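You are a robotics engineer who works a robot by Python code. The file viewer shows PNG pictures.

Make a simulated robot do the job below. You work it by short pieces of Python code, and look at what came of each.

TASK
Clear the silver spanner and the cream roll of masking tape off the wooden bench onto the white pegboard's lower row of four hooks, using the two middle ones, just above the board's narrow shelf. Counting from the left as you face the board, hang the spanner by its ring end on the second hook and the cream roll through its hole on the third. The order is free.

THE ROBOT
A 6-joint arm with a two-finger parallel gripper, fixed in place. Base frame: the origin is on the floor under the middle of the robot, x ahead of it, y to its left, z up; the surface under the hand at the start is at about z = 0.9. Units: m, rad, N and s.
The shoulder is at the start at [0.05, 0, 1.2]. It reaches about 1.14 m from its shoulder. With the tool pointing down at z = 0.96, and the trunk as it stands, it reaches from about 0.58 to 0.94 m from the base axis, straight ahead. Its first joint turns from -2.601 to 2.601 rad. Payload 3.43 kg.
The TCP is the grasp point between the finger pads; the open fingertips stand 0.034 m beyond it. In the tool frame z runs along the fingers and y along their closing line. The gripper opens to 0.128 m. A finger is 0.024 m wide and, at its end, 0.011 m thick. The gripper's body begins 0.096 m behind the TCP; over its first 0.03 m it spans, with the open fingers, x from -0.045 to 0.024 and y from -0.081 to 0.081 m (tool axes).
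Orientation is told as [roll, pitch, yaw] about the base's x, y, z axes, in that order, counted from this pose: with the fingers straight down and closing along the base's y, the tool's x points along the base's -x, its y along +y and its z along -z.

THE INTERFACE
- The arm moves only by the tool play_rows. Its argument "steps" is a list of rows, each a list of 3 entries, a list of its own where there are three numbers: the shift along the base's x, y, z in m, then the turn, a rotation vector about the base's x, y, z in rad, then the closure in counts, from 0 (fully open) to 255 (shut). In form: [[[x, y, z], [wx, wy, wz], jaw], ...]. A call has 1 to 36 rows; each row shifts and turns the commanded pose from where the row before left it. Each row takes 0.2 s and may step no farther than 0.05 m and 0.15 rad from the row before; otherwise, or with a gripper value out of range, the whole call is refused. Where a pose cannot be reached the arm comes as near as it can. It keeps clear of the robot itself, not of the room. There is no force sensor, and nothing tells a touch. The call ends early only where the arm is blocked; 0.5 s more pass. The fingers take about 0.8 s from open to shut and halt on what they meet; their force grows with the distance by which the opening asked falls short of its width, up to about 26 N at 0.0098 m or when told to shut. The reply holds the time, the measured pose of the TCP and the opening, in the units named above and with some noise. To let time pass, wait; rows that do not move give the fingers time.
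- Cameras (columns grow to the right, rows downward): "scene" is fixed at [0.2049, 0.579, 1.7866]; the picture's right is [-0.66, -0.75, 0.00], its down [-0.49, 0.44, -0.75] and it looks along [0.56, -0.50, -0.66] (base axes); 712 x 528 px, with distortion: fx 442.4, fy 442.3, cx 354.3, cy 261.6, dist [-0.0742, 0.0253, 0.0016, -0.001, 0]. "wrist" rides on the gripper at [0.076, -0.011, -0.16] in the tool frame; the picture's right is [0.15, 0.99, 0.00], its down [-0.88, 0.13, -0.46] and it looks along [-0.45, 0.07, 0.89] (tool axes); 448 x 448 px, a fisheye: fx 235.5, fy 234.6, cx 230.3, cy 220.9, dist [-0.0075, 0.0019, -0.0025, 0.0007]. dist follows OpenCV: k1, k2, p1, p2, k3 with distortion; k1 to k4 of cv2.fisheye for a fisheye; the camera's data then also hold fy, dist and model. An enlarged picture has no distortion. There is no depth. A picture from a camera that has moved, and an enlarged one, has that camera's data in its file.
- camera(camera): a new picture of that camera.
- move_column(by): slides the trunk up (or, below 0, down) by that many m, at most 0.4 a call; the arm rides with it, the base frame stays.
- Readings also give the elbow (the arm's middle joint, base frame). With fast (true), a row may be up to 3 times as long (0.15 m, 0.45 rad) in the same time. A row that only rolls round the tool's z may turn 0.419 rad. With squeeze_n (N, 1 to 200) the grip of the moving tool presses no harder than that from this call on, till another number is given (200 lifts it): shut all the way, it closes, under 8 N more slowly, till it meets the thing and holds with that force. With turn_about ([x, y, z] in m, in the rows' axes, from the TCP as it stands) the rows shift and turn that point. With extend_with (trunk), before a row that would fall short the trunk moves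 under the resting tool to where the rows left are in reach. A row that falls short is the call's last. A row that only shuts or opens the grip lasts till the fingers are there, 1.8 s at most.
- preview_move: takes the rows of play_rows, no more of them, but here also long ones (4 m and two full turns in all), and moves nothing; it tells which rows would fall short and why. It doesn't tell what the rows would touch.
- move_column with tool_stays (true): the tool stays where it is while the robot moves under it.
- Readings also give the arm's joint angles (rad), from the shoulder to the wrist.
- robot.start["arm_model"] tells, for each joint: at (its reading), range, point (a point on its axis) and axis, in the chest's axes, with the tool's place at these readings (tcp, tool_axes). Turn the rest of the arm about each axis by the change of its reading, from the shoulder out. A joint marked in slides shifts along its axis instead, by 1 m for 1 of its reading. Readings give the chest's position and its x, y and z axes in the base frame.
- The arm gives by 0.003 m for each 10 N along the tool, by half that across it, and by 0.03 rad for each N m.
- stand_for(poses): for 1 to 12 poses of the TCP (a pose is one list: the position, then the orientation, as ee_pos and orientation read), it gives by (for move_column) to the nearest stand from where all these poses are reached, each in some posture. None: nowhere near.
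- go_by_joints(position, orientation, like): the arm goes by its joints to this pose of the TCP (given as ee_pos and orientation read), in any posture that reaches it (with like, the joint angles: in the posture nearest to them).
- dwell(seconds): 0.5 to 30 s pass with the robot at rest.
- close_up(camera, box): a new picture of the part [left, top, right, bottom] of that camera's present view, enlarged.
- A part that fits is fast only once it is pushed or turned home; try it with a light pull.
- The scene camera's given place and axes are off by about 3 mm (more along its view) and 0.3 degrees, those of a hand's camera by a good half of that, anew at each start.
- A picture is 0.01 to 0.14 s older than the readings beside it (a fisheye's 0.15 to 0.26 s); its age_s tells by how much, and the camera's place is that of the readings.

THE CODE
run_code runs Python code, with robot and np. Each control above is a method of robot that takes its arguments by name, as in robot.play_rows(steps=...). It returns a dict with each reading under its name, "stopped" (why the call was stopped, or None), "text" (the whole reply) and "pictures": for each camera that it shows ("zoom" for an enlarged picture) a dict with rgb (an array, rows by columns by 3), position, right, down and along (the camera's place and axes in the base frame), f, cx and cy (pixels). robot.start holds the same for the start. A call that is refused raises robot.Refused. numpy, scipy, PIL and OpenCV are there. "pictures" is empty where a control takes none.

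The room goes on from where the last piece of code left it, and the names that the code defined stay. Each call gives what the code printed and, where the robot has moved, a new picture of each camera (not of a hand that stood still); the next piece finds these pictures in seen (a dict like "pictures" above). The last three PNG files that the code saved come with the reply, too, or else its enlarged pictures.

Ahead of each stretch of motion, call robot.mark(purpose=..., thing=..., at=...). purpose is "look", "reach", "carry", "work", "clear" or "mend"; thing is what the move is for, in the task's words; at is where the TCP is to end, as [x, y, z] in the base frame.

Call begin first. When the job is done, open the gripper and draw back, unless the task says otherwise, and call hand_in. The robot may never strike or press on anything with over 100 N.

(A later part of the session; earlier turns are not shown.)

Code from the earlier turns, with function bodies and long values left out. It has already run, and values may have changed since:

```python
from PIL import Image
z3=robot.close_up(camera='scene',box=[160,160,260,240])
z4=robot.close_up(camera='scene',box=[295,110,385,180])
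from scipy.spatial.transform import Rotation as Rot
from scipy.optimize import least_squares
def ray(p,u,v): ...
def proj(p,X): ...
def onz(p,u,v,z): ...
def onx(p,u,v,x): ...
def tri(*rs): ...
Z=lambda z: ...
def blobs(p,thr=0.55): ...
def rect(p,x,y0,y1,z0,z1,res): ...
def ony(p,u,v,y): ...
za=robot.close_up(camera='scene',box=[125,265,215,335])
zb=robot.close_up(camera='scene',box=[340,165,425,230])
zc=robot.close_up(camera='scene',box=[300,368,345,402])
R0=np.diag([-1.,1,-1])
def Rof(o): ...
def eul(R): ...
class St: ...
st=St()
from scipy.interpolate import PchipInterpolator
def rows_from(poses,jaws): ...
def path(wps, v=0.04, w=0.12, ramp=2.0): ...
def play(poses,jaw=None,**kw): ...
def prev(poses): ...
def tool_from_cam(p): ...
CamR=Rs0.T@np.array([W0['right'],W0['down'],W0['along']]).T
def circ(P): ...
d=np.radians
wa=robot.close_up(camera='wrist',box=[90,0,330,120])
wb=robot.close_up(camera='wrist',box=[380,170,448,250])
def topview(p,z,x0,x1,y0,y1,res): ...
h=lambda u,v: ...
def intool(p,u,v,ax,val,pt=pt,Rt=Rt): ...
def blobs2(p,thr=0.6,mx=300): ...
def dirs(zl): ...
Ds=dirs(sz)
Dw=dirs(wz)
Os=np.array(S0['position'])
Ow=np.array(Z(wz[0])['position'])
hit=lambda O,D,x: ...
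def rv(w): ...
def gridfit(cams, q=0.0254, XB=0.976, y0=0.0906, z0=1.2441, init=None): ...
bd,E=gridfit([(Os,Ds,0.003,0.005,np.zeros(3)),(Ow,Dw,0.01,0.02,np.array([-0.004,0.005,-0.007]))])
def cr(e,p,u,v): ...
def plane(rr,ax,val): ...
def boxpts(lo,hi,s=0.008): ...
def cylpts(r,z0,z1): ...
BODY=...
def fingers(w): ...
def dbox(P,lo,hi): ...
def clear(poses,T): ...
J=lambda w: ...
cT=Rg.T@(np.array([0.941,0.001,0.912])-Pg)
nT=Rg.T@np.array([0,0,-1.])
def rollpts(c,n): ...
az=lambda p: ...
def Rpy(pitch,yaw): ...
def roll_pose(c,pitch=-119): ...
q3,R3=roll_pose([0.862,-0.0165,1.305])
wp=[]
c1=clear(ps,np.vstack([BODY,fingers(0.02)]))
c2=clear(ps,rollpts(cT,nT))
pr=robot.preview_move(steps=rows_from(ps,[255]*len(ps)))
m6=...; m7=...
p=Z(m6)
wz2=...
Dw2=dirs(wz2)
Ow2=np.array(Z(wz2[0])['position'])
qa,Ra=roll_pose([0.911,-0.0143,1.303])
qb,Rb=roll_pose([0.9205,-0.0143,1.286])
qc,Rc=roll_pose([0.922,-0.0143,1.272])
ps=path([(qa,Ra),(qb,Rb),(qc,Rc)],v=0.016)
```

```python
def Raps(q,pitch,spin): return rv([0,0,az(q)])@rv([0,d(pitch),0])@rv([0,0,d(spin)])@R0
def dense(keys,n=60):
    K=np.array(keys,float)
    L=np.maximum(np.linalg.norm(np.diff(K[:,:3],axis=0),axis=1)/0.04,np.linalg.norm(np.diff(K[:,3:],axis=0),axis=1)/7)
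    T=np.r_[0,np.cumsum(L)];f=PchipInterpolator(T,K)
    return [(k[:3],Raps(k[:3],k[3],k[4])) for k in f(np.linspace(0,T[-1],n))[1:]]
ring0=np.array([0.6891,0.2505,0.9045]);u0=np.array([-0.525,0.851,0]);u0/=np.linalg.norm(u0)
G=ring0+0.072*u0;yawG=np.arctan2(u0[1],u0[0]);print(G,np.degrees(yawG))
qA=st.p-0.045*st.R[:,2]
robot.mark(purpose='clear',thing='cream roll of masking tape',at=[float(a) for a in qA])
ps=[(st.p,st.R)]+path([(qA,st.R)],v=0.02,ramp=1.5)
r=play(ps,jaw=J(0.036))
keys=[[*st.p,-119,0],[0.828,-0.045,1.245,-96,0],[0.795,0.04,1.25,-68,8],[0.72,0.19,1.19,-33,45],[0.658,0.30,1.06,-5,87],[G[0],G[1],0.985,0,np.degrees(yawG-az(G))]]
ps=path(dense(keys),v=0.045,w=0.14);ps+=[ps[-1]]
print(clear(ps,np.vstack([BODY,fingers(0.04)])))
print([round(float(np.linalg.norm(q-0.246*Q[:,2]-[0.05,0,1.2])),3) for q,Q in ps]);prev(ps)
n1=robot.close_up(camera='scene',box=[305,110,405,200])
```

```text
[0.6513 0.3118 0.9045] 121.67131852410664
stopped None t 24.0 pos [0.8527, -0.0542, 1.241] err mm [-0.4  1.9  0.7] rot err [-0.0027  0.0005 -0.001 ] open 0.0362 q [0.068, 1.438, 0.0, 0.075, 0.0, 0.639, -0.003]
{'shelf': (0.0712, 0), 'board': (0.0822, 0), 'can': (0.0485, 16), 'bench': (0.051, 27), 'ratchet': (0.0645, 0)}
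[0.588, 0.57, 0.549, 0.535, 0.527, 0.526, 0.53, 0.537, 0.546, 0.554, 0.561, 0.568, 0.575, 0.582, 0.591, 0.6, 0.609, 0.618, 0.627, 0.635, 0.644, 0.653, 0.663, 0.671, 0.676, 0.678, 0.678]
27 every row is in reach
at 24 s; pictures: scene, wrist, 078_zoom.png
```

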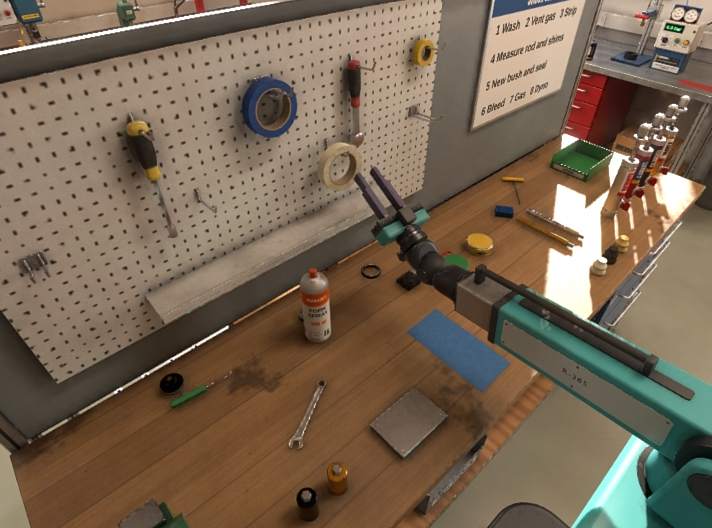

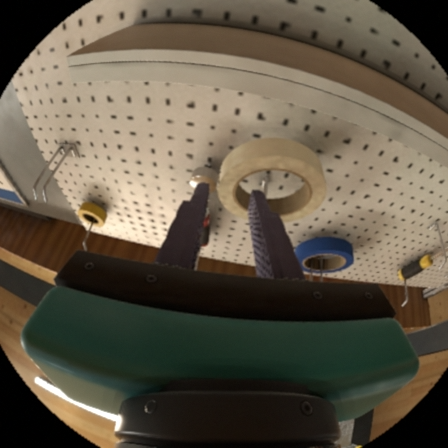

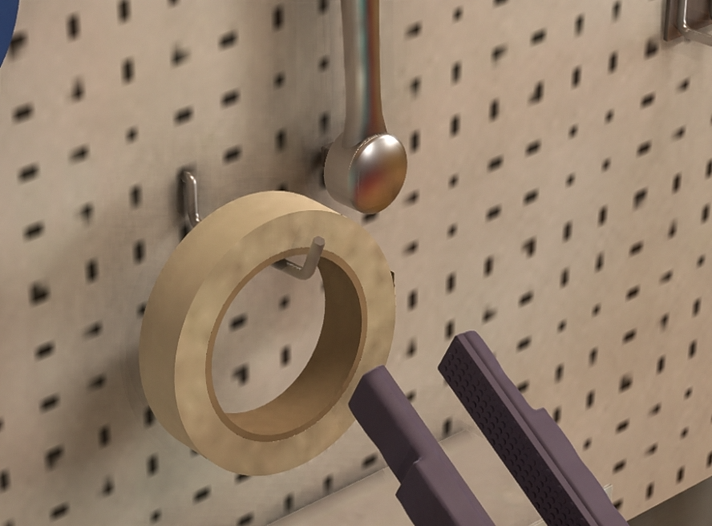

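```python
W5=seen['wrist']
wsh=robot.close_up(camera='wrist',box=[55,15,165,100]);wh2=robot.close_up(camera='wrist',box=[400,190,448,250])
robot.mark(purpose='reach',thing='silver spanner',at=[float(G[0]),float(G[1]),0.9355])
r=play(ps)
k1=robot.close_up(camera='wrist',box=[170,50,290,260])
k2=robot.close_up(camera='wrist',box=[195,50,275,130])
k3=robot.close_up(camera='wrist',box=[185,170,265,250])
```

```text
stopped None t 29.6 pos [0.6505, 0.3124, 0.9849] err mm [-0.8  0.6 -0.1] rot err [0.0001 0.0036 0.0014] open 0.0362 q [-0.48, 1.618, 0.0, 0.159, 0.002, -1.62, -1.644]
at 30 s; pictures: scene, wrist, 083_zoom.png, 084_zoom.png, 085_zoom.png
```

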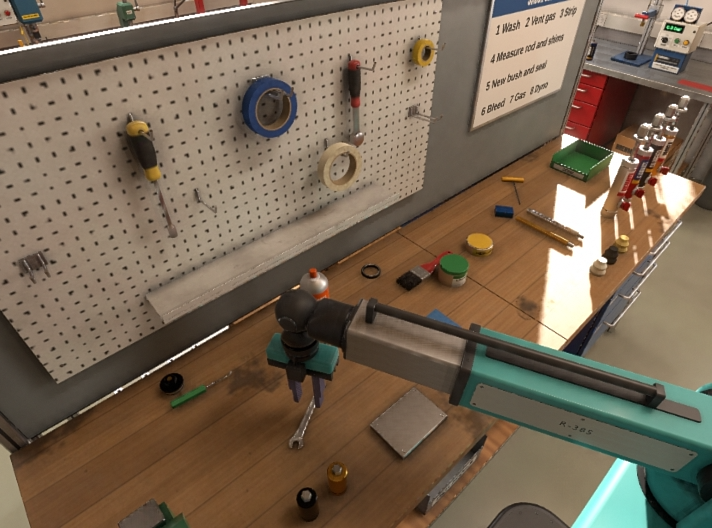

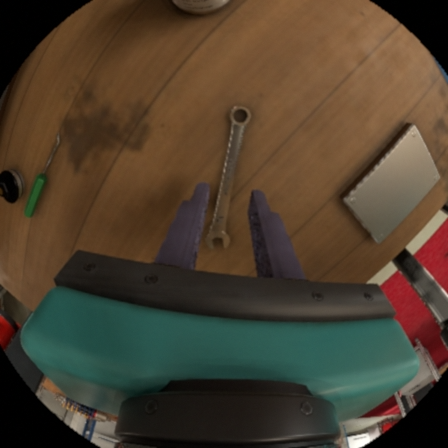

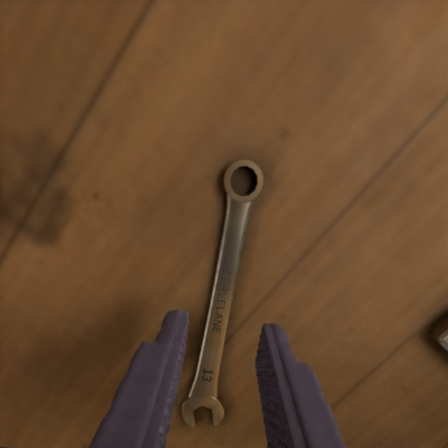

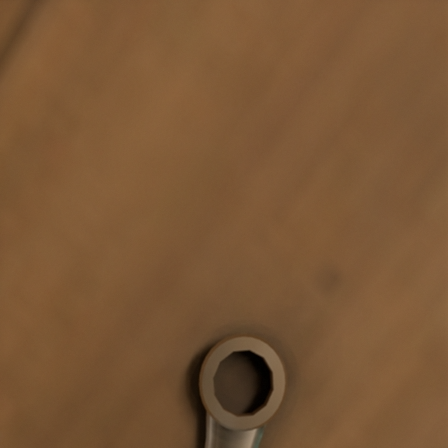

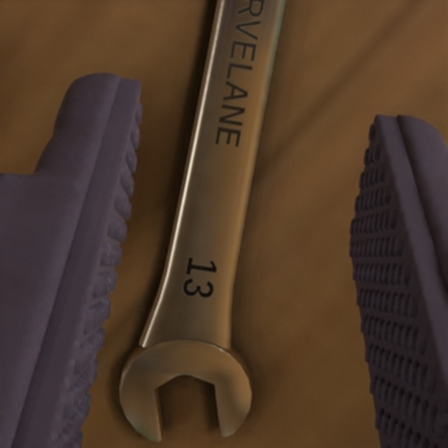

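```python
W6=seen['wrist'];r6=r
pt,Rt=np.array(r['ee_pos']),Rof(r['orientation'])
print('cam in tool',Rt.T@(W6['position']-pt))
for uv in [(141,81),(377,115),(353,218)]: print('tip corner',intool(Z(k3),*uv,2,0.034,pt,Rt))
a=onz(Z(k2),242.5,383,0.9085);print('ring',a,'dia',np.linalg.norm(onz(Z(k2),200,383,0.9085)-onz(Z(k2),285,383,0.9085)),'hole',np.linalg.norm(onz(Z(k2),213,383,0.9085)-onz(Z(k2),272,383,0.9085)))
for zz in (0.9045,0.907):
    t1=onz(Z(k3),157,443,zz);t2=onz(Z(k3),225,437,zz);print('tips',t1,t2,np.linalg.norm((t1+t2)/2-a))
for l,rr in [((216,5),(283,12)),((185,170),(250,178)),((160,290),(231,298))]:
    A,B_=onz(Z(k3),*l,0.905),onz(Z(k3),*rr,0.905);print('shank',(A+B_)/2,np.linalg.norm(A-B_),np.linalg.norm((A+B_)/2-a))
print('tri ring',tri(cr(E[0],Z(zc),345,239),ray(Z(k2),242.5,383)),tri(ray(Z(zc),345,239),ray(Z(k2),242.5,383)))
k4=robot.close_up(camera='scene',box=[275,405,335,455])
k5=robot.close_up(camera='wrist',box=[198,218,240,260])
Image.fromarray(np.hstack([Z(wsh)['rgb'],Z(wh2)['rgb']])).save('w5.png');Image.fromarray(Z(k4)['rgb']).save('k4.png');Image.fromarray(Z(k5)['rgb']).save('k5.png')
```

```text
cam in tool [ 0.0757 -0.0114 -0.16  ]
tip corner [ 0.0108 -0.0197  0.034 ]
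tip corner [0.0107 0.0181 0.034 ]
tip corner [-0.0075  0.0175  0.034 ]
ring [0.6884 0.2518 0.9085] dia 0.020350912839438094 hole 0.014125927587720064
tips [0.6115 0.3923 0.9045] [0.6008 0.3812 0.9045] 0.15813135039578197
tips [0.6124 0.3909 0.907 ] [0.6018 0.3799 0.907 ] 0.1563964809383208
shank [0.6593 0.3031 0.905 ] 0.012749818704582588 0.05914705632608041
shank [0.6425 0.3331 0.905 ] 0.013175250824400717 0.09342565360600082
shank [0.6288 0.3571 0.905 ] 0.015061109929821183 0.12110134741993933
tri ring (array([0.6882, 0.2513, 0.9108]), [0.0006, 0.0006]) (array([0.6884, 0.2519, 0.9067]), [0.0001, 0.0001])
at 30 s; pictures: w5.png, k4.png, k5.png
```

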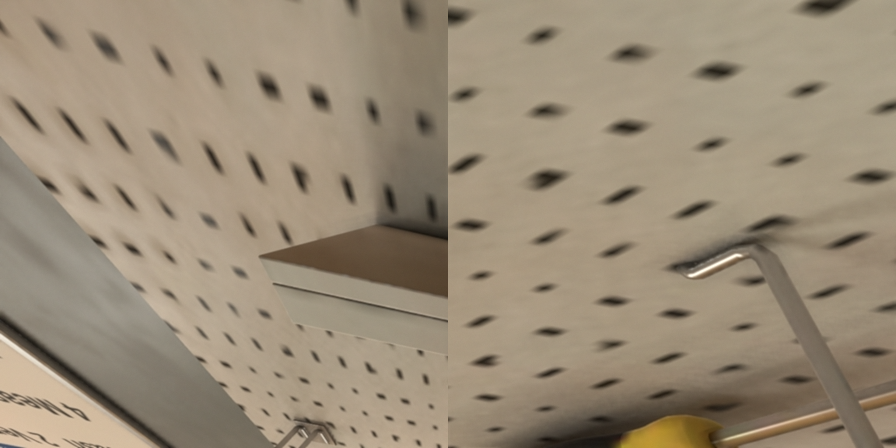

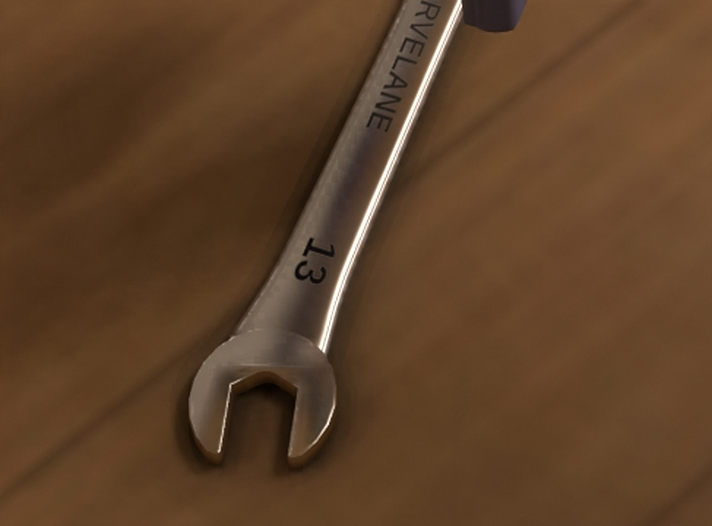

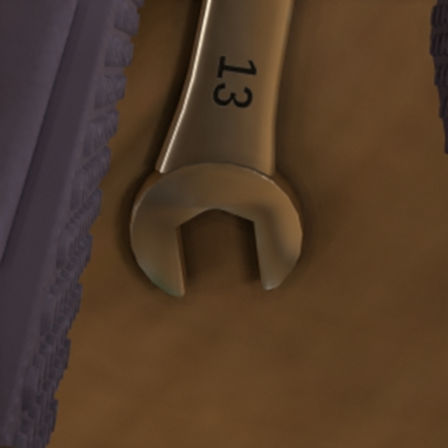

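```python
Gp=np.array([0.6509,0.3166,0.9350]);RG=Rof([0,0,d(119.6)])
ps=path([(Gp,RG)],v=0.02)
robot.mark(purpose='reach',thing='silver spanner',at=[float(a) for a in Gp])
r=play(ps+[ps[-1]],jaw=[st.jaw]*len(ps)+[255]);r7=r
g1=robot.close_up(camera='wrist',box=[185,90,285,230])
g2=robot.close_up(camera='scene',box=[270,370,345,455])
g3=robot.close_up(camera='wrist',box=[215,90,275,150])
```

```text
stopped None t 31.6 pos [0.6488, 0.3192, 0.9366] err mm [-2.1  2.6  1.6] rot err [0.0035 0.002  0.0006] open 0.0132 q [-0.487, 1.545, 0.0, 0.161, 0.002, -1.546, -1.599]
at 32 s; pictures: scene, wrist, 090_zoom.png, 091_zoom.png, 092_zoom.png
```

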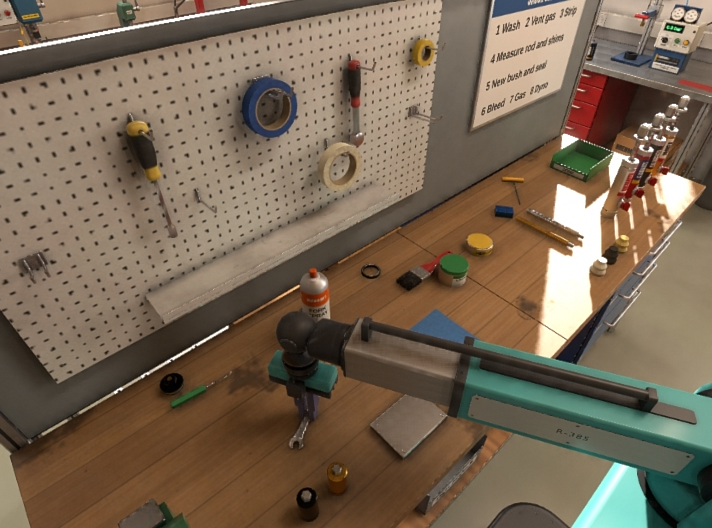

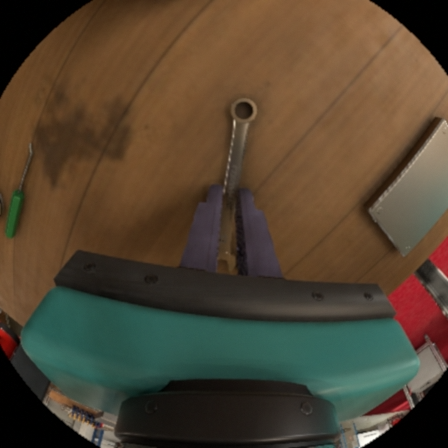

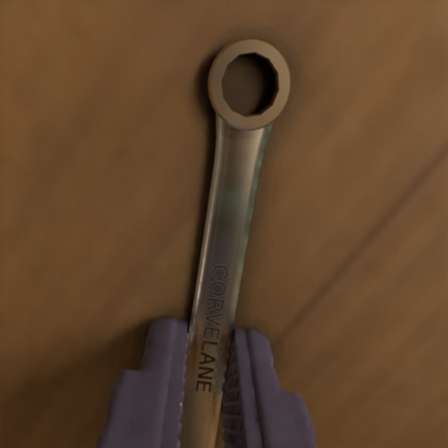

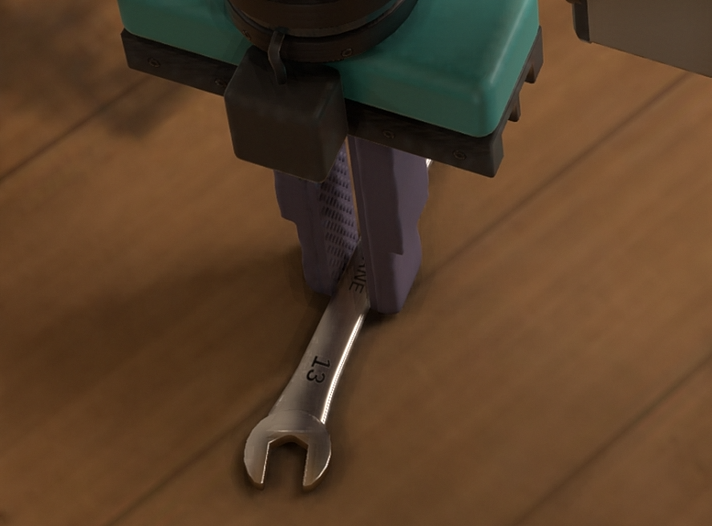

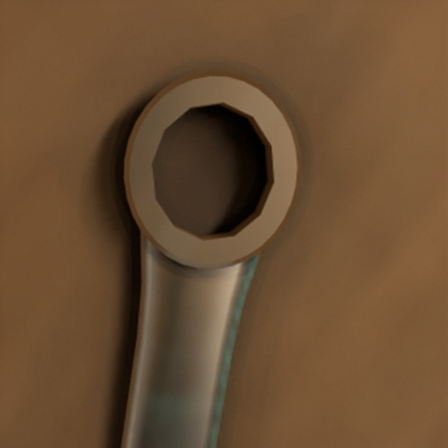

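```python
pt,Rt=np.array(r7['ee_pos']),Rof(r7['orientation'])
ringTop=intool(Z(g3),212.5,170.5,2,0.028,pt,Rt);print('ring top in tool',ringTop,'dia',np.linalg.norm(intool(Z(g3),124,172,2,0.028,pt,Rt)-intool(Z(g3),298,172,2,0.028,pt,Rt)))
ps=path([(Gp+[0.004,0,0.04],RG)],v=0.02)
robot.mark(purpose='carry',thing='silver spanner',at=[0.88,0.315,1.228])
r=play(ps)
g4=robot.close_up(camera='wrist',box=[185,90,285,230])
g5=robot.close_up(camera='scene',box=[265,360,345,450])
g6=robot.close_up(camera='wrist',box=[215,90,275,150])
```

```text
ring top in tool [ 0.08   -0.0016  0.028 ] dia 0.020982723354414385
stopped None t 33.0 pos [0.6539, 0.3183, 0.9756] err mm [-1.   1.7  0.6] rot err [0.0025 0.0037 0.0006] open 0.0132 q [-0.483, 1.602, 0.0, 0.164, 0.002, -1.606, -1.602]
at 33 s; pictures: scene, wrist, 095_zoom.png, 096_zoom.png, 097_zoom.png
```

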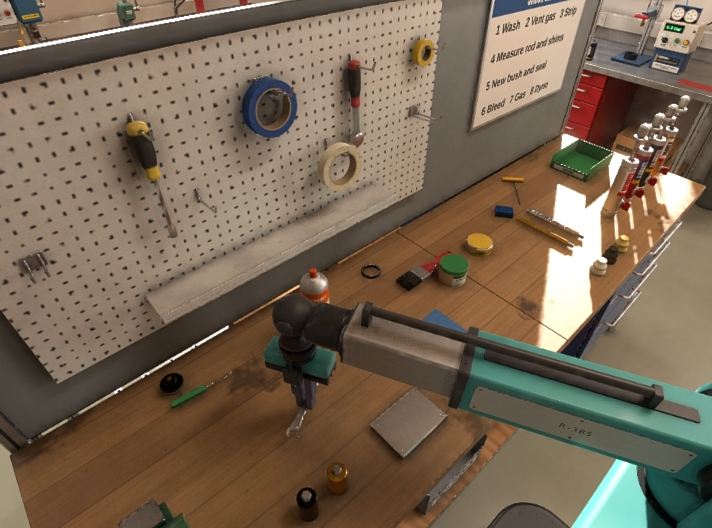

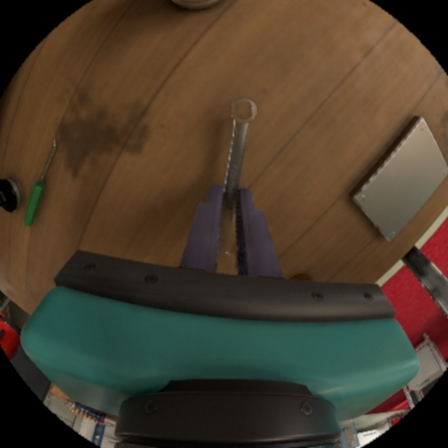

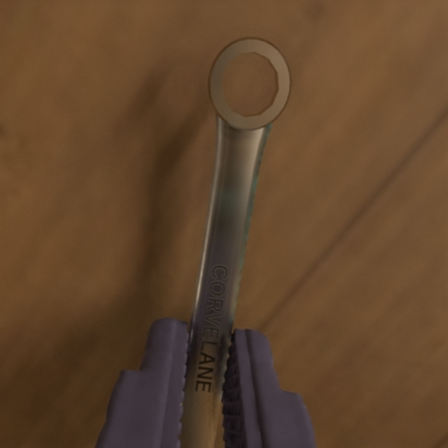

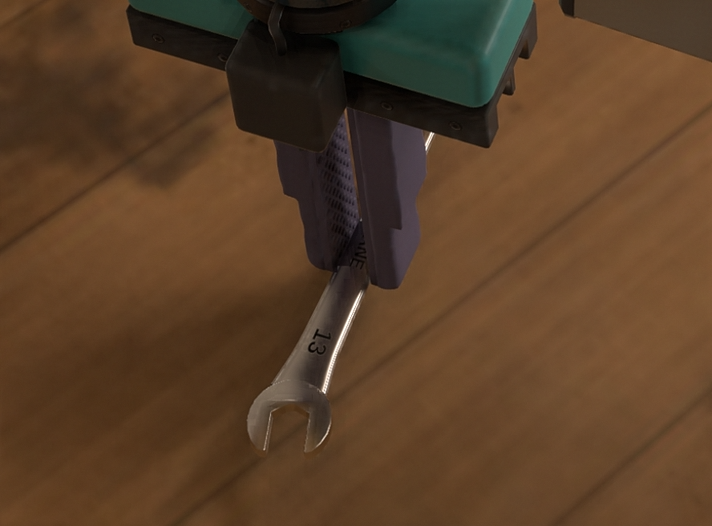

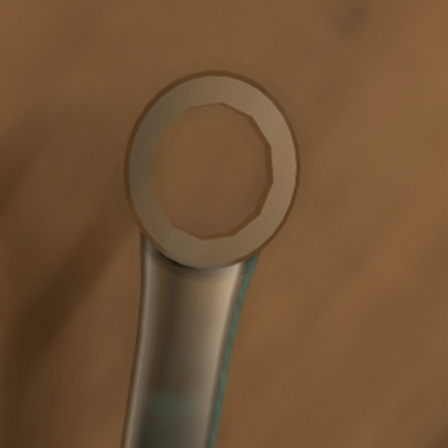

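```python
rT=np.array([0.080,-0.0016,0.032])
def Rh(th,psi): return rv([0,-d(90-th),0])@rv([0,0,d(180-psi)])@R0   # psi>0: jaw end toward +y
def hp(c,th,psi): R=Rh(th,psi);return np.array(c)-R@rT,R
def ik(q,R,sg=-1):
    w=q-0.246*R[:,2]-[0.05,0,1.2];a=np.arctan2(w[1],w[0]);L=np.linalg.norm(w);el=np.arcsin(w[2]/L)
    A=rv([0,0,a])@rv([0,-el,0])     # arm frame: x along the arm
    M=A.T@R@(rv([0,-np.pi/2,0])@R0).T   # = Rx(q5) Ry(-q6) Rx(q7)
    e=Rot.from_matrix(M).as_euler('XYX')
    return np.array([-a,np.pi/2+el,L-0.52,e[0],-e[1],e[2]])
print(ik(st.p,st.R))
tip=np.array([0.8905,0.3155,1.3258]);bend=np.array([0.899,0.3155,1.3075]);root=np.array([0.967,0.3155,1.3045])
for psi in (-40,0,40):
    print(psi)
    for th,c in ((60,tip),(45,bend),(30,bend),(15,bend),(4,bend+[0.01,0,0])):
        print('  ',th,ik(*hp(c,th,psi)))
print('driver socket',tri(ray(Z(z3),112,465),ray(Z(wb),*h(755,450))),tri(cr(E[0],Z(z3),112,465),cr(E[1],Z(wb),*h(755,450))))
```

```text
[-0.4822  1.6015  0.1631  0.     -1.6015 -1.6052]
-40
   60 [-0.3846  2.0185  0.2571 -0.1889 -1.5279  2.7888]
   45 [-0.407   1.9459  0.1937 -0.3028 -1.2184  2.8467]
   30 [-0.4267  1.8677  0.1441 -0.4682 -0.9178  2.9651]
   15 [-0.4355  1.763   0.1147 -0.7687 -0.6263 -3.0552]
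   4 [-0.4271  1.6757  0.118  -1.1922 -0.4609 -2.6552]
0
   60 [-0.4608  2.0041  0.2577 -0.2244 -1.528  -2.7257]
   45 [-0.4849  1.923   0.1975 -0.3585 -1.2204 -2.6571]
   30 [-0.5047  1.8373  0.1529 -0.5507 -0.9278 -2.5193]
   15 [-0.5111  1.7287  0.1299 -0.8831 -0.6578 -2.2307]
   4 [-0.4989  1.6424  0.1378 -1.3004 -0.5182 -1.8416]
40
   60 [-0.5141  1.9945  0.2958 -0.2486 -1.53   -1.9782]
   45 [-0.5412  1.9219  0.2359 -0.3956 -1.2389 -1.9063]
   30 [-0.5648  1.8455  0.1898 -0.5986 -0.9662 -1.7668]
   15 [-0.575   1.7463  0.163  -0.9243 -0.7182 -1.493 ]
   4 [-0.5646  1.6652  0.1665 -1.2987 -0.5874 -1.1519]
driver socket (array([0.9477, 0.3932, 1.2769]), [0.0043, 0.0043]) (array([0.9433, 0.3916, 1.2779]), [0.0003, 0.0003])
at 33 s; pictures: none, as the robot has not moved
```

```python
def hdense(keys,n=60):
    K=np.array(keys,float)
    L=np.maximum(np.linalg.norm(np.diff(K[:,:3],axis=0),axis=1)/0.04,np.linalg.norm(np.diff(K[:,3:],axis=0),axis=1)/7)
    T=np.r_[0,np.cumsum(L)];f=PchipInterpolator(T,K)
    return [hp(k[:3],k[3],k[4]) for k in f(np.linspace(0,T[-1],n))[1:]]
SP=np.vstack([boxpts([-0.052,-0.008,-0.003],[0.09,0.008,0.004],0.004),boxpts([-0.0795,-0.015,-0.003],[-0.052,0.015,0.004],0.004)])+[0,-0.001,0.032]
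tdir=(tip-bend)/np.linalg.norm(tip-bend)
c0=st.p+st.R@rT;cpre=tip+0.026*tdir
keys=[[*c0,90,60.4],[0.715,0.266,1.07,85,55],[0.785,0.305,1.275,68,40],[*cpre,60,33]]
ps=path(hdense(keys),v=0.036,w=0.1,ramp=2.5);ps+=[ps[-1]]
print(cpre,ps[-1][0],clear(ps,np.vstack([BODY,fingers(0.013)])),clear(ps,SP))
print('hook tip gap',min(np.linalg.norm(q+SP@Q.T-tip,axis=1).min() for q,Q in ps))
pr=robot.preview_move(steps=rows_from(ps,[255]*len(ps)));print(len(ps),pr['text'])
if 'every row' in pr['text']:
    r=play(ps);r8=r
    h1=robot.close_up(camera='wrist',box=[205,75,285,175])
    h2=robot.close_up(camera='scene',box=[170,150,260,230])
    h3=robot.close_up(camera='wrist',box=[215,90,275,150])
```

```text
[0.8795 0.3155 1.3494] [0.8047 0.3577 1.3431] {'shelf': (0.1359, 0), 'board': (0.1339, 16), 'can': (0.0825, 0), 'bench': (0.041, 0), 'ratchet': (0.386, 16)} {'shelf': (0.1195, 8), 'board': (0.0807, 16), 'can': (0.0987, 5), 'bench': (0.039, 0), 'ratchet': (0.3762, 15)}
hook tip gap 0.021908731570279425
16 every row is in reach
stopped None t 36.5 pos [0.8044, 0.3602, 1.3438] err mm [-0.3  2.5  0.7] rot err [ 0.0012 -0.005   0.0007] open 0.0132 q [-0.518, 2.028, 0.0, 0.288, -0.253, -1.557, -2.103]
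at 37 s; pictures: scene, wrist, 101_zoom.png, 102_zoom.png, 103_zoom.png
```

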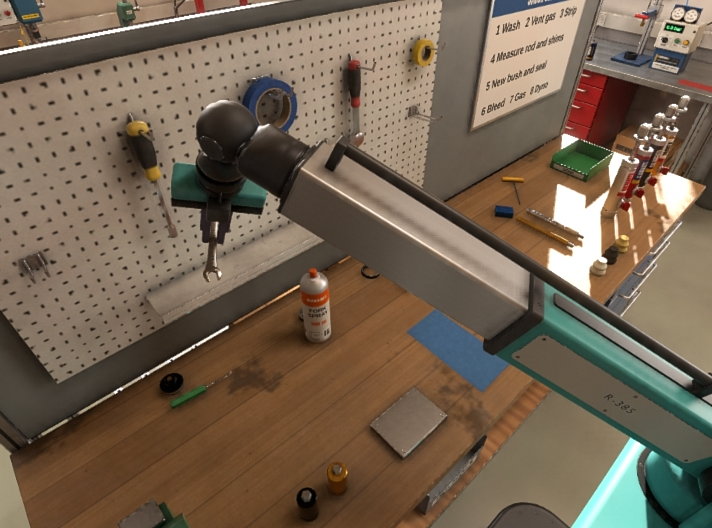

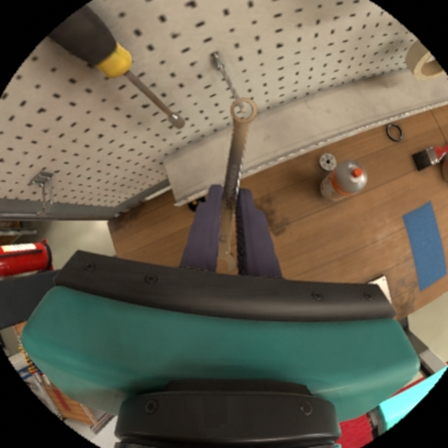

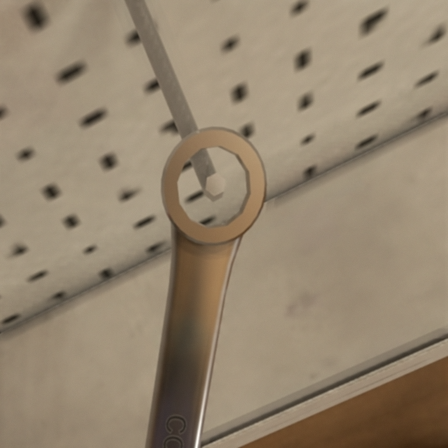

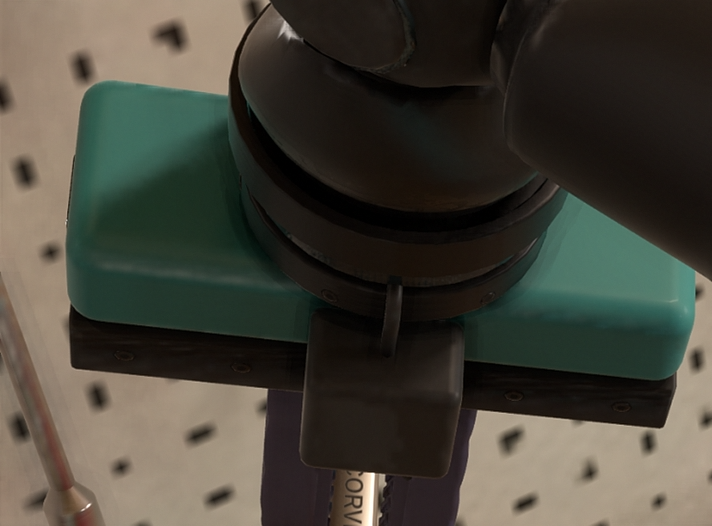

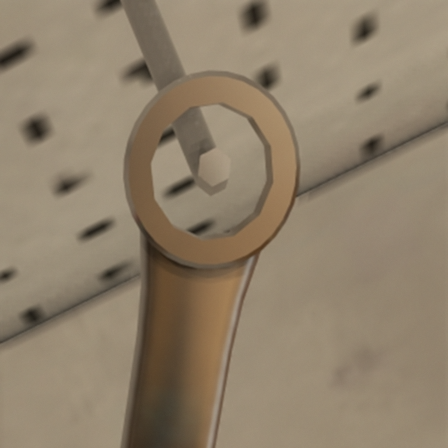

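```python
W8=seen['wrist']
wz3=[robot.close_up(camera='wrist',box=b) for b in ([130,10,230,110],[220,10,320,110],[60,70,160,170],[150,70,250,160],[290,20,390,90])]
Dw3=dirs(wz3);Ow3=np.array(Z(wz3[0])['position'])
bd3,E3=gridfit([(Os,Ds,0.003,0.005,np.zeros(3)),(Ow,Dw,0.01,0.02,np.array([-0.004,0.005,-0.007])),(Ow2,Dw2,0.002,0.004,np.zeros(3)),(Ow3,Dw3,0.002,0.004,np.zeros(3))],XB=0.975,y0=0.088,z0=1.246)
h4=robot.close_up(camera='wrist',box=[195,40,265,120])
h5=robot.close_up(camera='wrist',box=[145,140,215,215])
```

```text
board [0.9748 0.0866 1.2452] rms mm [0.64, 0.62, 0.66, 0.71] [789, 437, 235, 292]
[[ 0.002  -0.0004 -0.0021  0.0005 -0.0026 -0.0056]
 [-0.0057  0.0003 -0.0006  0.0026  0.0159 -0.0008]
 [-0.0012  0.0014 -0.0015  0.0037  0.0115  0.0019]
 [ 0.0006 -0.0012  0.0024  0.0012  0.0118  0.0043]]
at 37 s; pictures: 109_zoom.png, 110_zoom.png, 111_zoom.png
```

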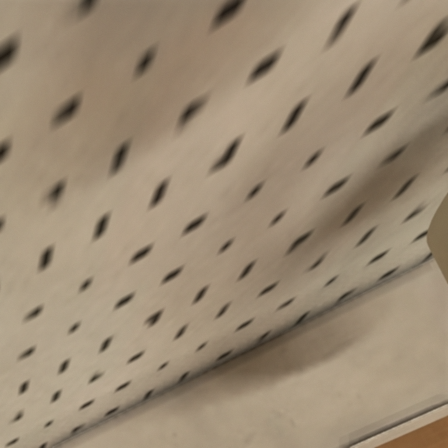

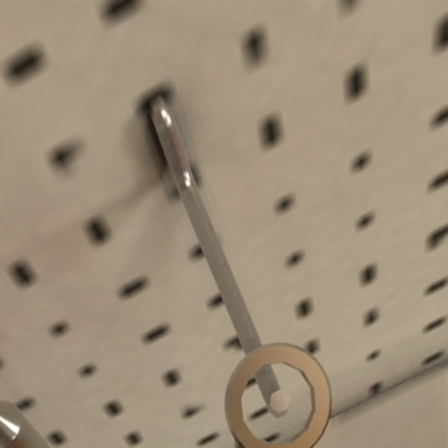

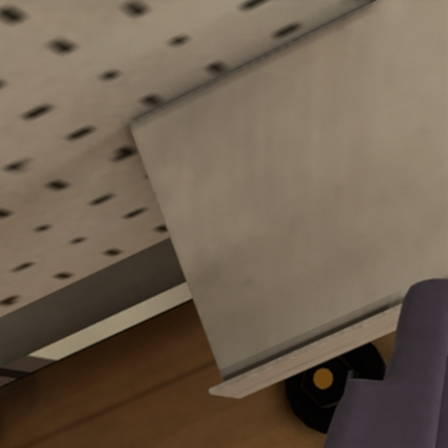

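```python
def gridfit2(cams,x0):
    # board: X, y0, z0, qy, qz, tilt (dx/dz), yaw (dx/dy)
    x=x0.copy()
    def pts(x,i):
        O,D=cams[i][:2];e=x[7+6*i:13+6*i];O=O+e[:3];D=D@rv(e[3:]).T
        n=np.array([1,-x[6],-x[5]]);t=((np.array([x[0],0.1,1.25])-O)@n)/(D@n)
        return (O+D*t[:,None])[:,1:]
    for it in range(4):
        idx=[np.round((pts(x,i)-x[1:3])/x[3:5]) for i in range(len(cams))]
        rs=lambda x,i:(pts(x,i)-x[1:3]-idx[i]*x[3:5])
        ok=[np.linalg.norm(rs(x,i),axis=1)<0.0025 for i in range(len(cams))]
        def f(x):
            res=[x[5:7]/0.01]
            for i,c in enumerate(cams):
                res+= [(rs(x,i)[ok[i]]/0.002).ravel(),x[7+6*i:10+6*i]/c[2],x[10+6*i:13+6*i]/c[3]]
            return np.concatenate(res)
        x=least_squares(f,x,x_scale=1e-3).x
    print('board',x[:7].round(5).tolist(),[round(float(np.sqrt((rs(x,i)[ok[i]]**2).mean())*1e3),2) for i in range(len(cams))]);print(x[7:].reshape(-1,6))
    return x[:7],x[7:].reshape(-1,6)
cams=[(Os,Ds,0.003,0.005),(Ow,Dw,0.01,0.02),(Ow2,Dw2,0.002,0.004),(Ow3,Dw3,0.002,0.004)]
bd4,E4=gridfit2(cams,np.r_[bd3,0.0254,0.0254,0,0,E3.ravel()])
H={}
for n,a,b,c in (('root',(292,262),(280,484),(188,190)),('bend',(397,345),(584,612),(277,406)),('tip',(398,305),(582,711),(279.5,400.5)),('top',(270,200),(236,548),(160,104))):
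    X,e=tri(cr(E4[0],Z(z3),*a),cr(E4[1],Z(wb),*h(*b)),cr(E4[3],Z(h4),*c))
    H[n]=Ow3+rv(E4[3][3:]).T@(X-Ow3-E4[3][:3]);print(n,X,e,'in wrist frame',H[n])
for n,a,c in (('shelf back',(168,227),(132,126)),('lip top',(299,385),(209,391))):
    X,e=tri(cr(E4[0],Z(za),*a),cr(E4[3],Z(h5),*c));print(n,X,e,Ow3+rv(E4[3][3:]).T@(X-Ow3-E4[3][:3]))
print('R back',tri(cr(E4[0],Z(zb),291,148),cr(E4[1],Z(wa),*h(500,383))),'R lip',tri(cr(E4[0],Z(zb),491,226),cr(E4[1],Z(wa),*h(403,325))))
pt,Rt=np.array(r8['ee_pos']),Rof(r8['orientation'])
print('ring now',pt+Rt@rT,'cmd',cpre,'ring top in tool',intool(Z(h3),212,170,2,0.028,pt,Rt), 'cam',Rt.T@(Ow3-pt))
```

```text
board [0.97533, 0.08647, 1.24743, 0.02536, 0.02536, -0.00662, 0.00074] [0.63, 0.62, 0.63, 0.63]
[[ 0.0006 -0.0007 -0.0056  0.0005 -0.0091 -0.0063]
 [-0.0047  0.0006 -0.0005  0.0026  0.0093 -0.0015]
 [-0.0001  0.0017 -0.0004  0.0036  0.0062  0.0011]
 [-0.     -0.0014  0.0029  0.0009  0.0056  0.0034]]
root [0.9678 0.3143 1.3049] [0.0005, 0.0014, 0.001] in wrist frame [0.969  0.3148 1.303 ]
bend [0.9005 0.3147 1.3078] [0.0002, 0.0001, 0.0002] in wrist frame [0.9017 0.3155 1.3055]
tip [0.8918 0.3147 1.3256] [0.0005, 0.0005, 0.0001] in wrist frame [0.8929 0.3156 1.3233]
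top [0.9725 0.3145 1.3245] [0.0001, 0.0007, 0.0006] in wrist frame [0.9736 0.3151 1.3226]
shelf back [0.975  0.4785 1.1388] [0.0003, 0.0003] [0.9776 0.4789 1.1368]
lip top [0.8793 0.4786 1.1528] [0.0004, 0.0004] [0.8819 0.4793 1.1503]
R back (array([ 0.9685, -0.1732,  1.1437]), [0.0015, 0.0015]) R lip (array([ 0.877 , -0.1776,  1.1538]), [0.0003, 0.0003])
ring now [0.8793 0.318  1.3504] cmd [0.8795 0.3155 1.3494] ring top in tool [ 0.0788 -0.0006  0.028 ] cam [ 0.0767 -0.0112 -0.1591]
at 37 s; pictures: none, as the robot has not moved
```

```python
def camR(p): return np.array([p['right'],p['down'],p['along']]).T
zc_=CamR.T@np.array([0,0,1.])     # tool z in camera axes
o,dd=ray(Z(h3),212,170);dc=camR(Z(h3)).T@dd
ringC=dc*0.188/(dc@zc_)+0.004*zc_
ring_w=lambda p:np.array(p['position'])+camR(p)@ringC
print('ring by camera',ring_w(Z(h3)),'in tool',np.array([0.0757,-0.0112,-0.16])+CamR@ringC)
rT=np.array([0.0757,-0.0112,-0.16])+CamR@ringC
print('cmd ring',st.p+st.R@rT)
tip,bend,root=H['tip'].copy(),H['bend'].copy(),H['root'].copy();tdir=(tip-bend)/np.linalg.norm(tip-bend);print(tdir)
off=np.array([0,-0.001,0])
c1_=tip-0.005*tdir+off
ps=path([hp(tip+0.008*tdir+off,60,33),hp(c1_,60,33)],v=0.008,ramp=1.5);ps+=[ps[-1]]
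robot.mark(purpose='carry',thing='silver spanner',at=[0.885,0.315,1.226])
r=play(ps)
i1=robot.close_up(camera='wrist',box=[215,85,275,145])
print('ring',ring_w(Z(i1)),'target',c1_-off)
```

```text
ring by camera [0.8784 0.3178 1.3489] in tool [ 0.0772 -0.0007  0.032 ]
cmd ring [0.8771 0.3163 1.348 ]
[-0.4446  0.0059  0.8957]
stopped None t 38.0 pos [0.8223, 0.3572, 1.3145] err mm [-0.4  1.2  0.6] rot err [ 0.0012 -0.005   0.0007] open 0.0132 q [-0.504, 1.988, 0.0, 0.29, -0.246, -1.517, -2.107]
ring [0.8951 0.3159 1.3195] target [0.8951 0.3156 1.3188]
at 38 s; pictures: scene, wrist, 113_zoom.png
```

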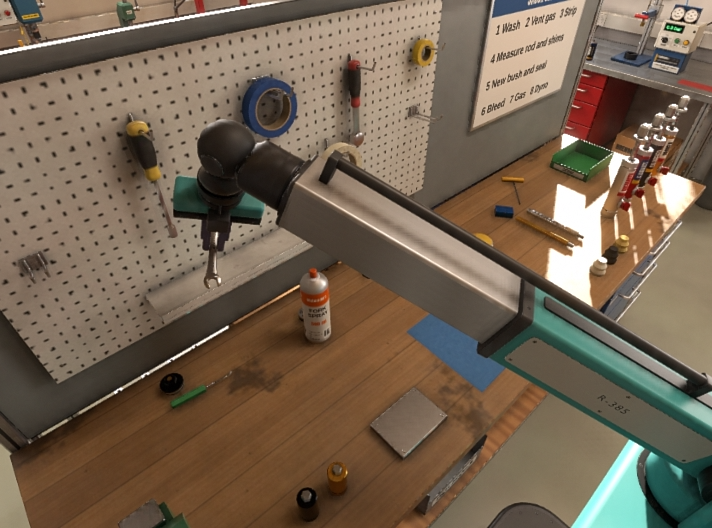

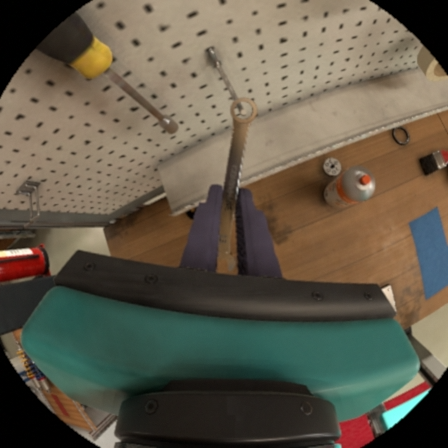

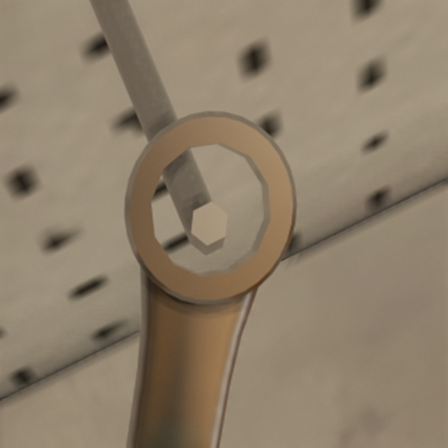

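```python
p=Z(i1);print('pred tip,bend',proj(p,[tip,bend]),'ring',proj(p,ring_w(p)))
i2=robot.close_up(camera='wrist',box=[190,35,265,120])
print('pred root,top,tip',proj(Z(i2),[root,H['top'],tip]))
o,dd=ray(p,210,224);print('tip on this ray',o+dd*((tip-o)@dd))
sz_=lambda p,a,b,X:np.linalg.norm(np.cross(ray(p,*a)[1],ray(p,*b)[1]))*np.linalg.norm(X-p['position'])
print('tip face size',sz_(p,(192,224),(228,224),tip),sz_(p,(210,201),(210,246),tip),sz_(Z(h3),(198,166),(231,166),tip),sz_(Z(h3),(214,147),(214,186),tip))
```

```text
pred tip,bend [[213.5859 207.8739]
 [209.7871 217.2845]] ring [[209.4277 208.3114]]
pred root,top,tip [[189.3832 176.6869]
 [157.6572  89.8805]
 [286.5388 406.3729]]
tip on this ray [0.8916 0.3167 1.3225]
tip face size 0.0044421933057730905 0.004972496640419646 0.004663385497499219 0.004910852789553456
at 38 s; pictures: 115_zoom.png
```

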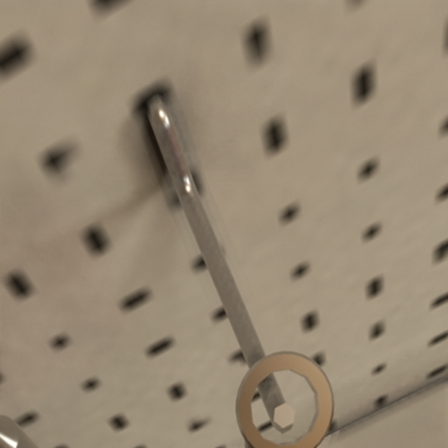

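```python
tip=np.array([0.8916,0.315,1.322]);bend=np.array([0.9004,0.315,1.3042]);root=np.array([0.9677,0.3145,1.3015])
tdir=(tip-bend)/np.linalg.norm(tip-bend);rdir=(root-bend)/np.linalg.norm(root-bend);inn=(tdir+rdir)/np.linalg.norm(tdir+rdir)
keys=[[*c1_,60,33],[*(bend+0.007*tdir+0.0005*inn),52,33],[*(bend+0.0014*inn),33,33]]
ps=path(hdense(keys),v=0.008,w=0.06,ramp=1.5);ps+=[ps[-1]]
print(len(ps),clear(ps,SP))
r=play(ps)
j1=robot.close_up(camera='wrist',box=[205,75,285,155]);j2=robot.close_up(camera='scene',box=[170,160,260,300])
print('ring',ring_w(Z(j1)),'cmd',st.p+st.R@rT)
print('pred tip,bend,root',proj(Z(j1),np.array([tip,bend,root])+ring_w(Z(j1))-(st.p+st.R@rT)),'ring',proj(Z(j1),ring_w(Z(j1))))
```

```text
11 {'shelf': (0.0543, 10), 'board': (0.06, 8), 'can': (0.195, 10), 'bench': (0.2863, 11), 'ratchet': (0.3725, 0)}
stopped None t 40.4 pos [0.8387, 0.3582, 1.2682] err mm [-0.2  1.7  0. ] rot err [ 0.0021  0.0008 -0.0019] open 0.0132 q [-0.552, 1.859, 0.0, 0.192, -0.545, -1.012, -1.93]
ring [0.902  0.3156 1.3056] cmd [0.9012 0.315  1.3054]
pred tip,bend,root [[194.3207 164.8144]
 [213.7884 232.1857]
 [135.4448  60.9915]] ring [[210.6444 223.7898]]
at 40 s; pictures: scene, wrist, 117_zoom.png, 118_zoom.png
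```

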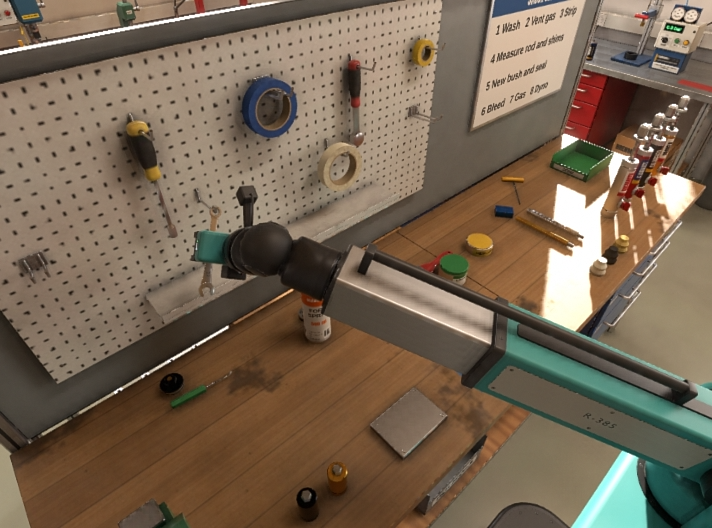

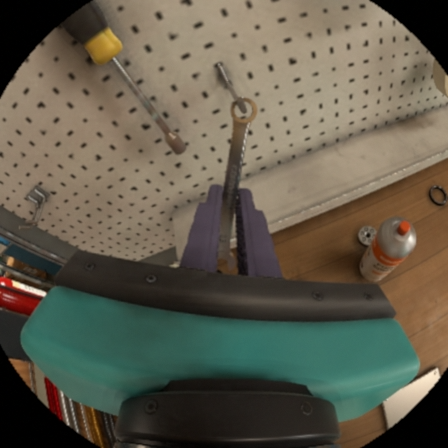

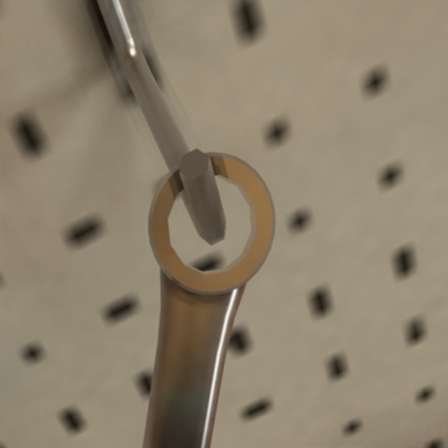

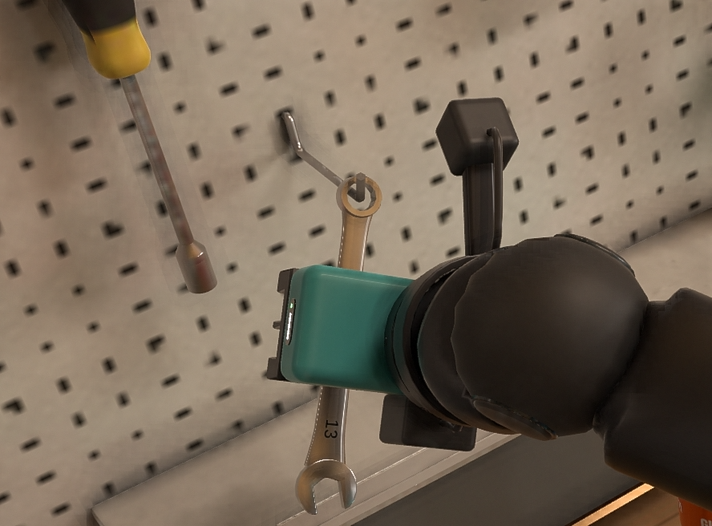

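```python
up=np.array([0,0,1.]);yo=np.array([0,-0.0004,0])
keys=[[*(bend+0.0014*inn),33,33],[*(bend+0.006*rdir+0.0007*up+yo),16,33],[*(bend+0.012*rdir+yo),4,28],[*(bend+0.014*rdir-0.0005*up+yo),1,14],[*(bend+0.014*rdir-0.002*up+yo),1,0]]
ps=path(hdense(keys),v=0.01,w=0.07,ramp=1.5);ps+=[ps[-1]]
def lipgap(q,Q): return dbox(q+SP@Q.T,[0.873,-0.18,1.13],[0.883,0.48,1.155]).min()
print(len(ps),'lip',min(lipgap(*a) for a in ps),clear(ps,np.vstack([BODY,fingers(0.013)])),(ps[-1][0]+SP@ps[-1][1].T)[:,2].min())
pr=robot.preview_move(steps=rows_from(ps,[255]*len(ps)));print(pr['text'])
if 'every row' in pr['text'] and min(lipgap(*a) for a in ps)>0.01:
    robot.mark(purpose='carry',thing='silver spanner',at=[float(a) for a in ps[-1][0]])
    r=play(ps)
    l1=robot.close_up(camera='wrist',box=[205,70,285,150]);l2=robot.close_up(camera='scene',box=[170,170,270,300]);l3=robot.close_up(camera='wrist',box=[180,170,280,280])
    print('ring',ring_w(Z(l1)),'cmd',st.p+st.R@rT)
```

```text
17 lip 0.010023056012490282 {'shelf': (0.0573, 13), 'board': (0.0576, 12), 'can': (0.0847, 15), 'bench': (0.2783, 13), 'ratchet': (0.3404, 17)} 1.1449004259874713
every row is in reach
stopped None t 43.9 pos [0.8818, 0.3137, 1.2266] err mm [ 0.8 -0.1  1.6] rot err [ 0.0013 -0.0027 -0.0016] open 0.0132 q [-0.494, 1.616, 0.0, 0.145, -1.459, -0.497, -1.689]
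ring [0.9137 0.3148 1.3025] cmd [0.9144 0.3145 1.3016]
at 44 s; pictures: scene, wrist, 122_zoom.png, 123_zoom.png, 124_zoom.png
```

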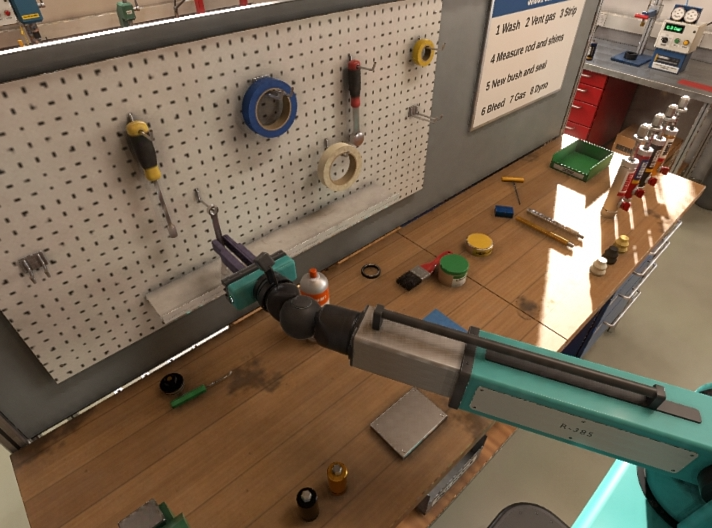

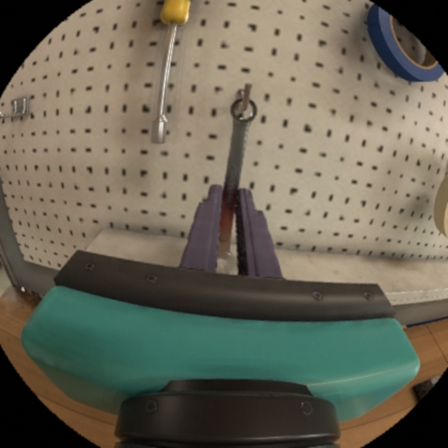

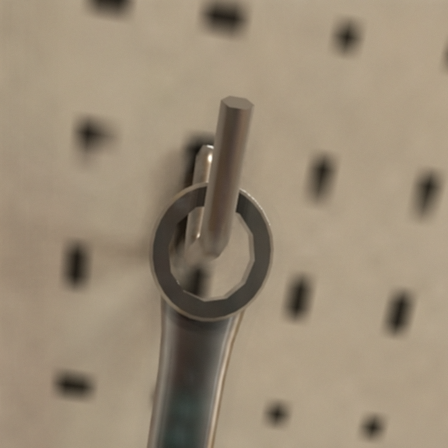

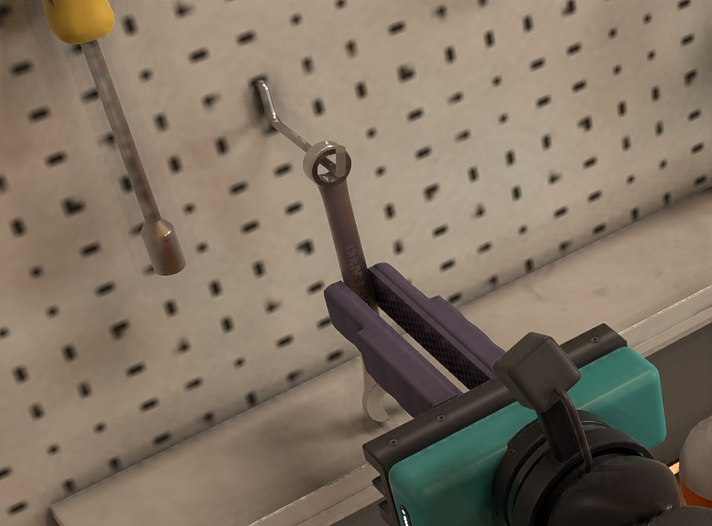

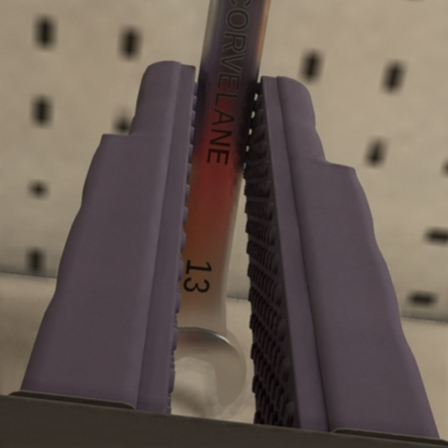

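```python
q=st.p+[0,0,-0.0025]
r=play([(q,st.R)])
qe=np.array([0.79,0.30,1.245])
robot.mark(purpose='clear',thing='silver spanner',at=[float(a) for a in qe])
bk=path([(st.p+[-0.025,0,0.001],st.R),(qe,st.R)],v=0.025)
r=play([(st.p,st.R)]+bk+[bk[-1]],jaw=[J(0.034)]+[J(0.034)]+[0]*len(bk))
o1=robot.close_up(camera='wrist',box=[185,80,295,250]);o2=robot.close_up(camera='scene',box=[160,170,280,300]);o3=robot.close_up(camera='scene',box=[300,110,400,200])
```

```text
stopped None t 44.4 pos [0.8812, 0.3136, 1.2228] err mm [ 0.2 -0.2  0.3] rot err [ 0.0013 -0.0037 -0.0006] open 0.0132 q [-0.494, 1.611, 0.0, 0.145, -1.468, -0.497, -1.679]
stopped None t 46.8 pos [0.7895, 0.3015, 1.2461] err mm [-0.5  1.5  1.1] rot err [ 0.0009 -0.0047  0.0034] open 0.1278 q [-0.548, 1.655, 0.0, 0.061, -1.407, -0.553, -1.752]
at 47 s; pictures: scene, wrist, 128_zoom.png, 129_zoom.png, 130_zoom.png
```

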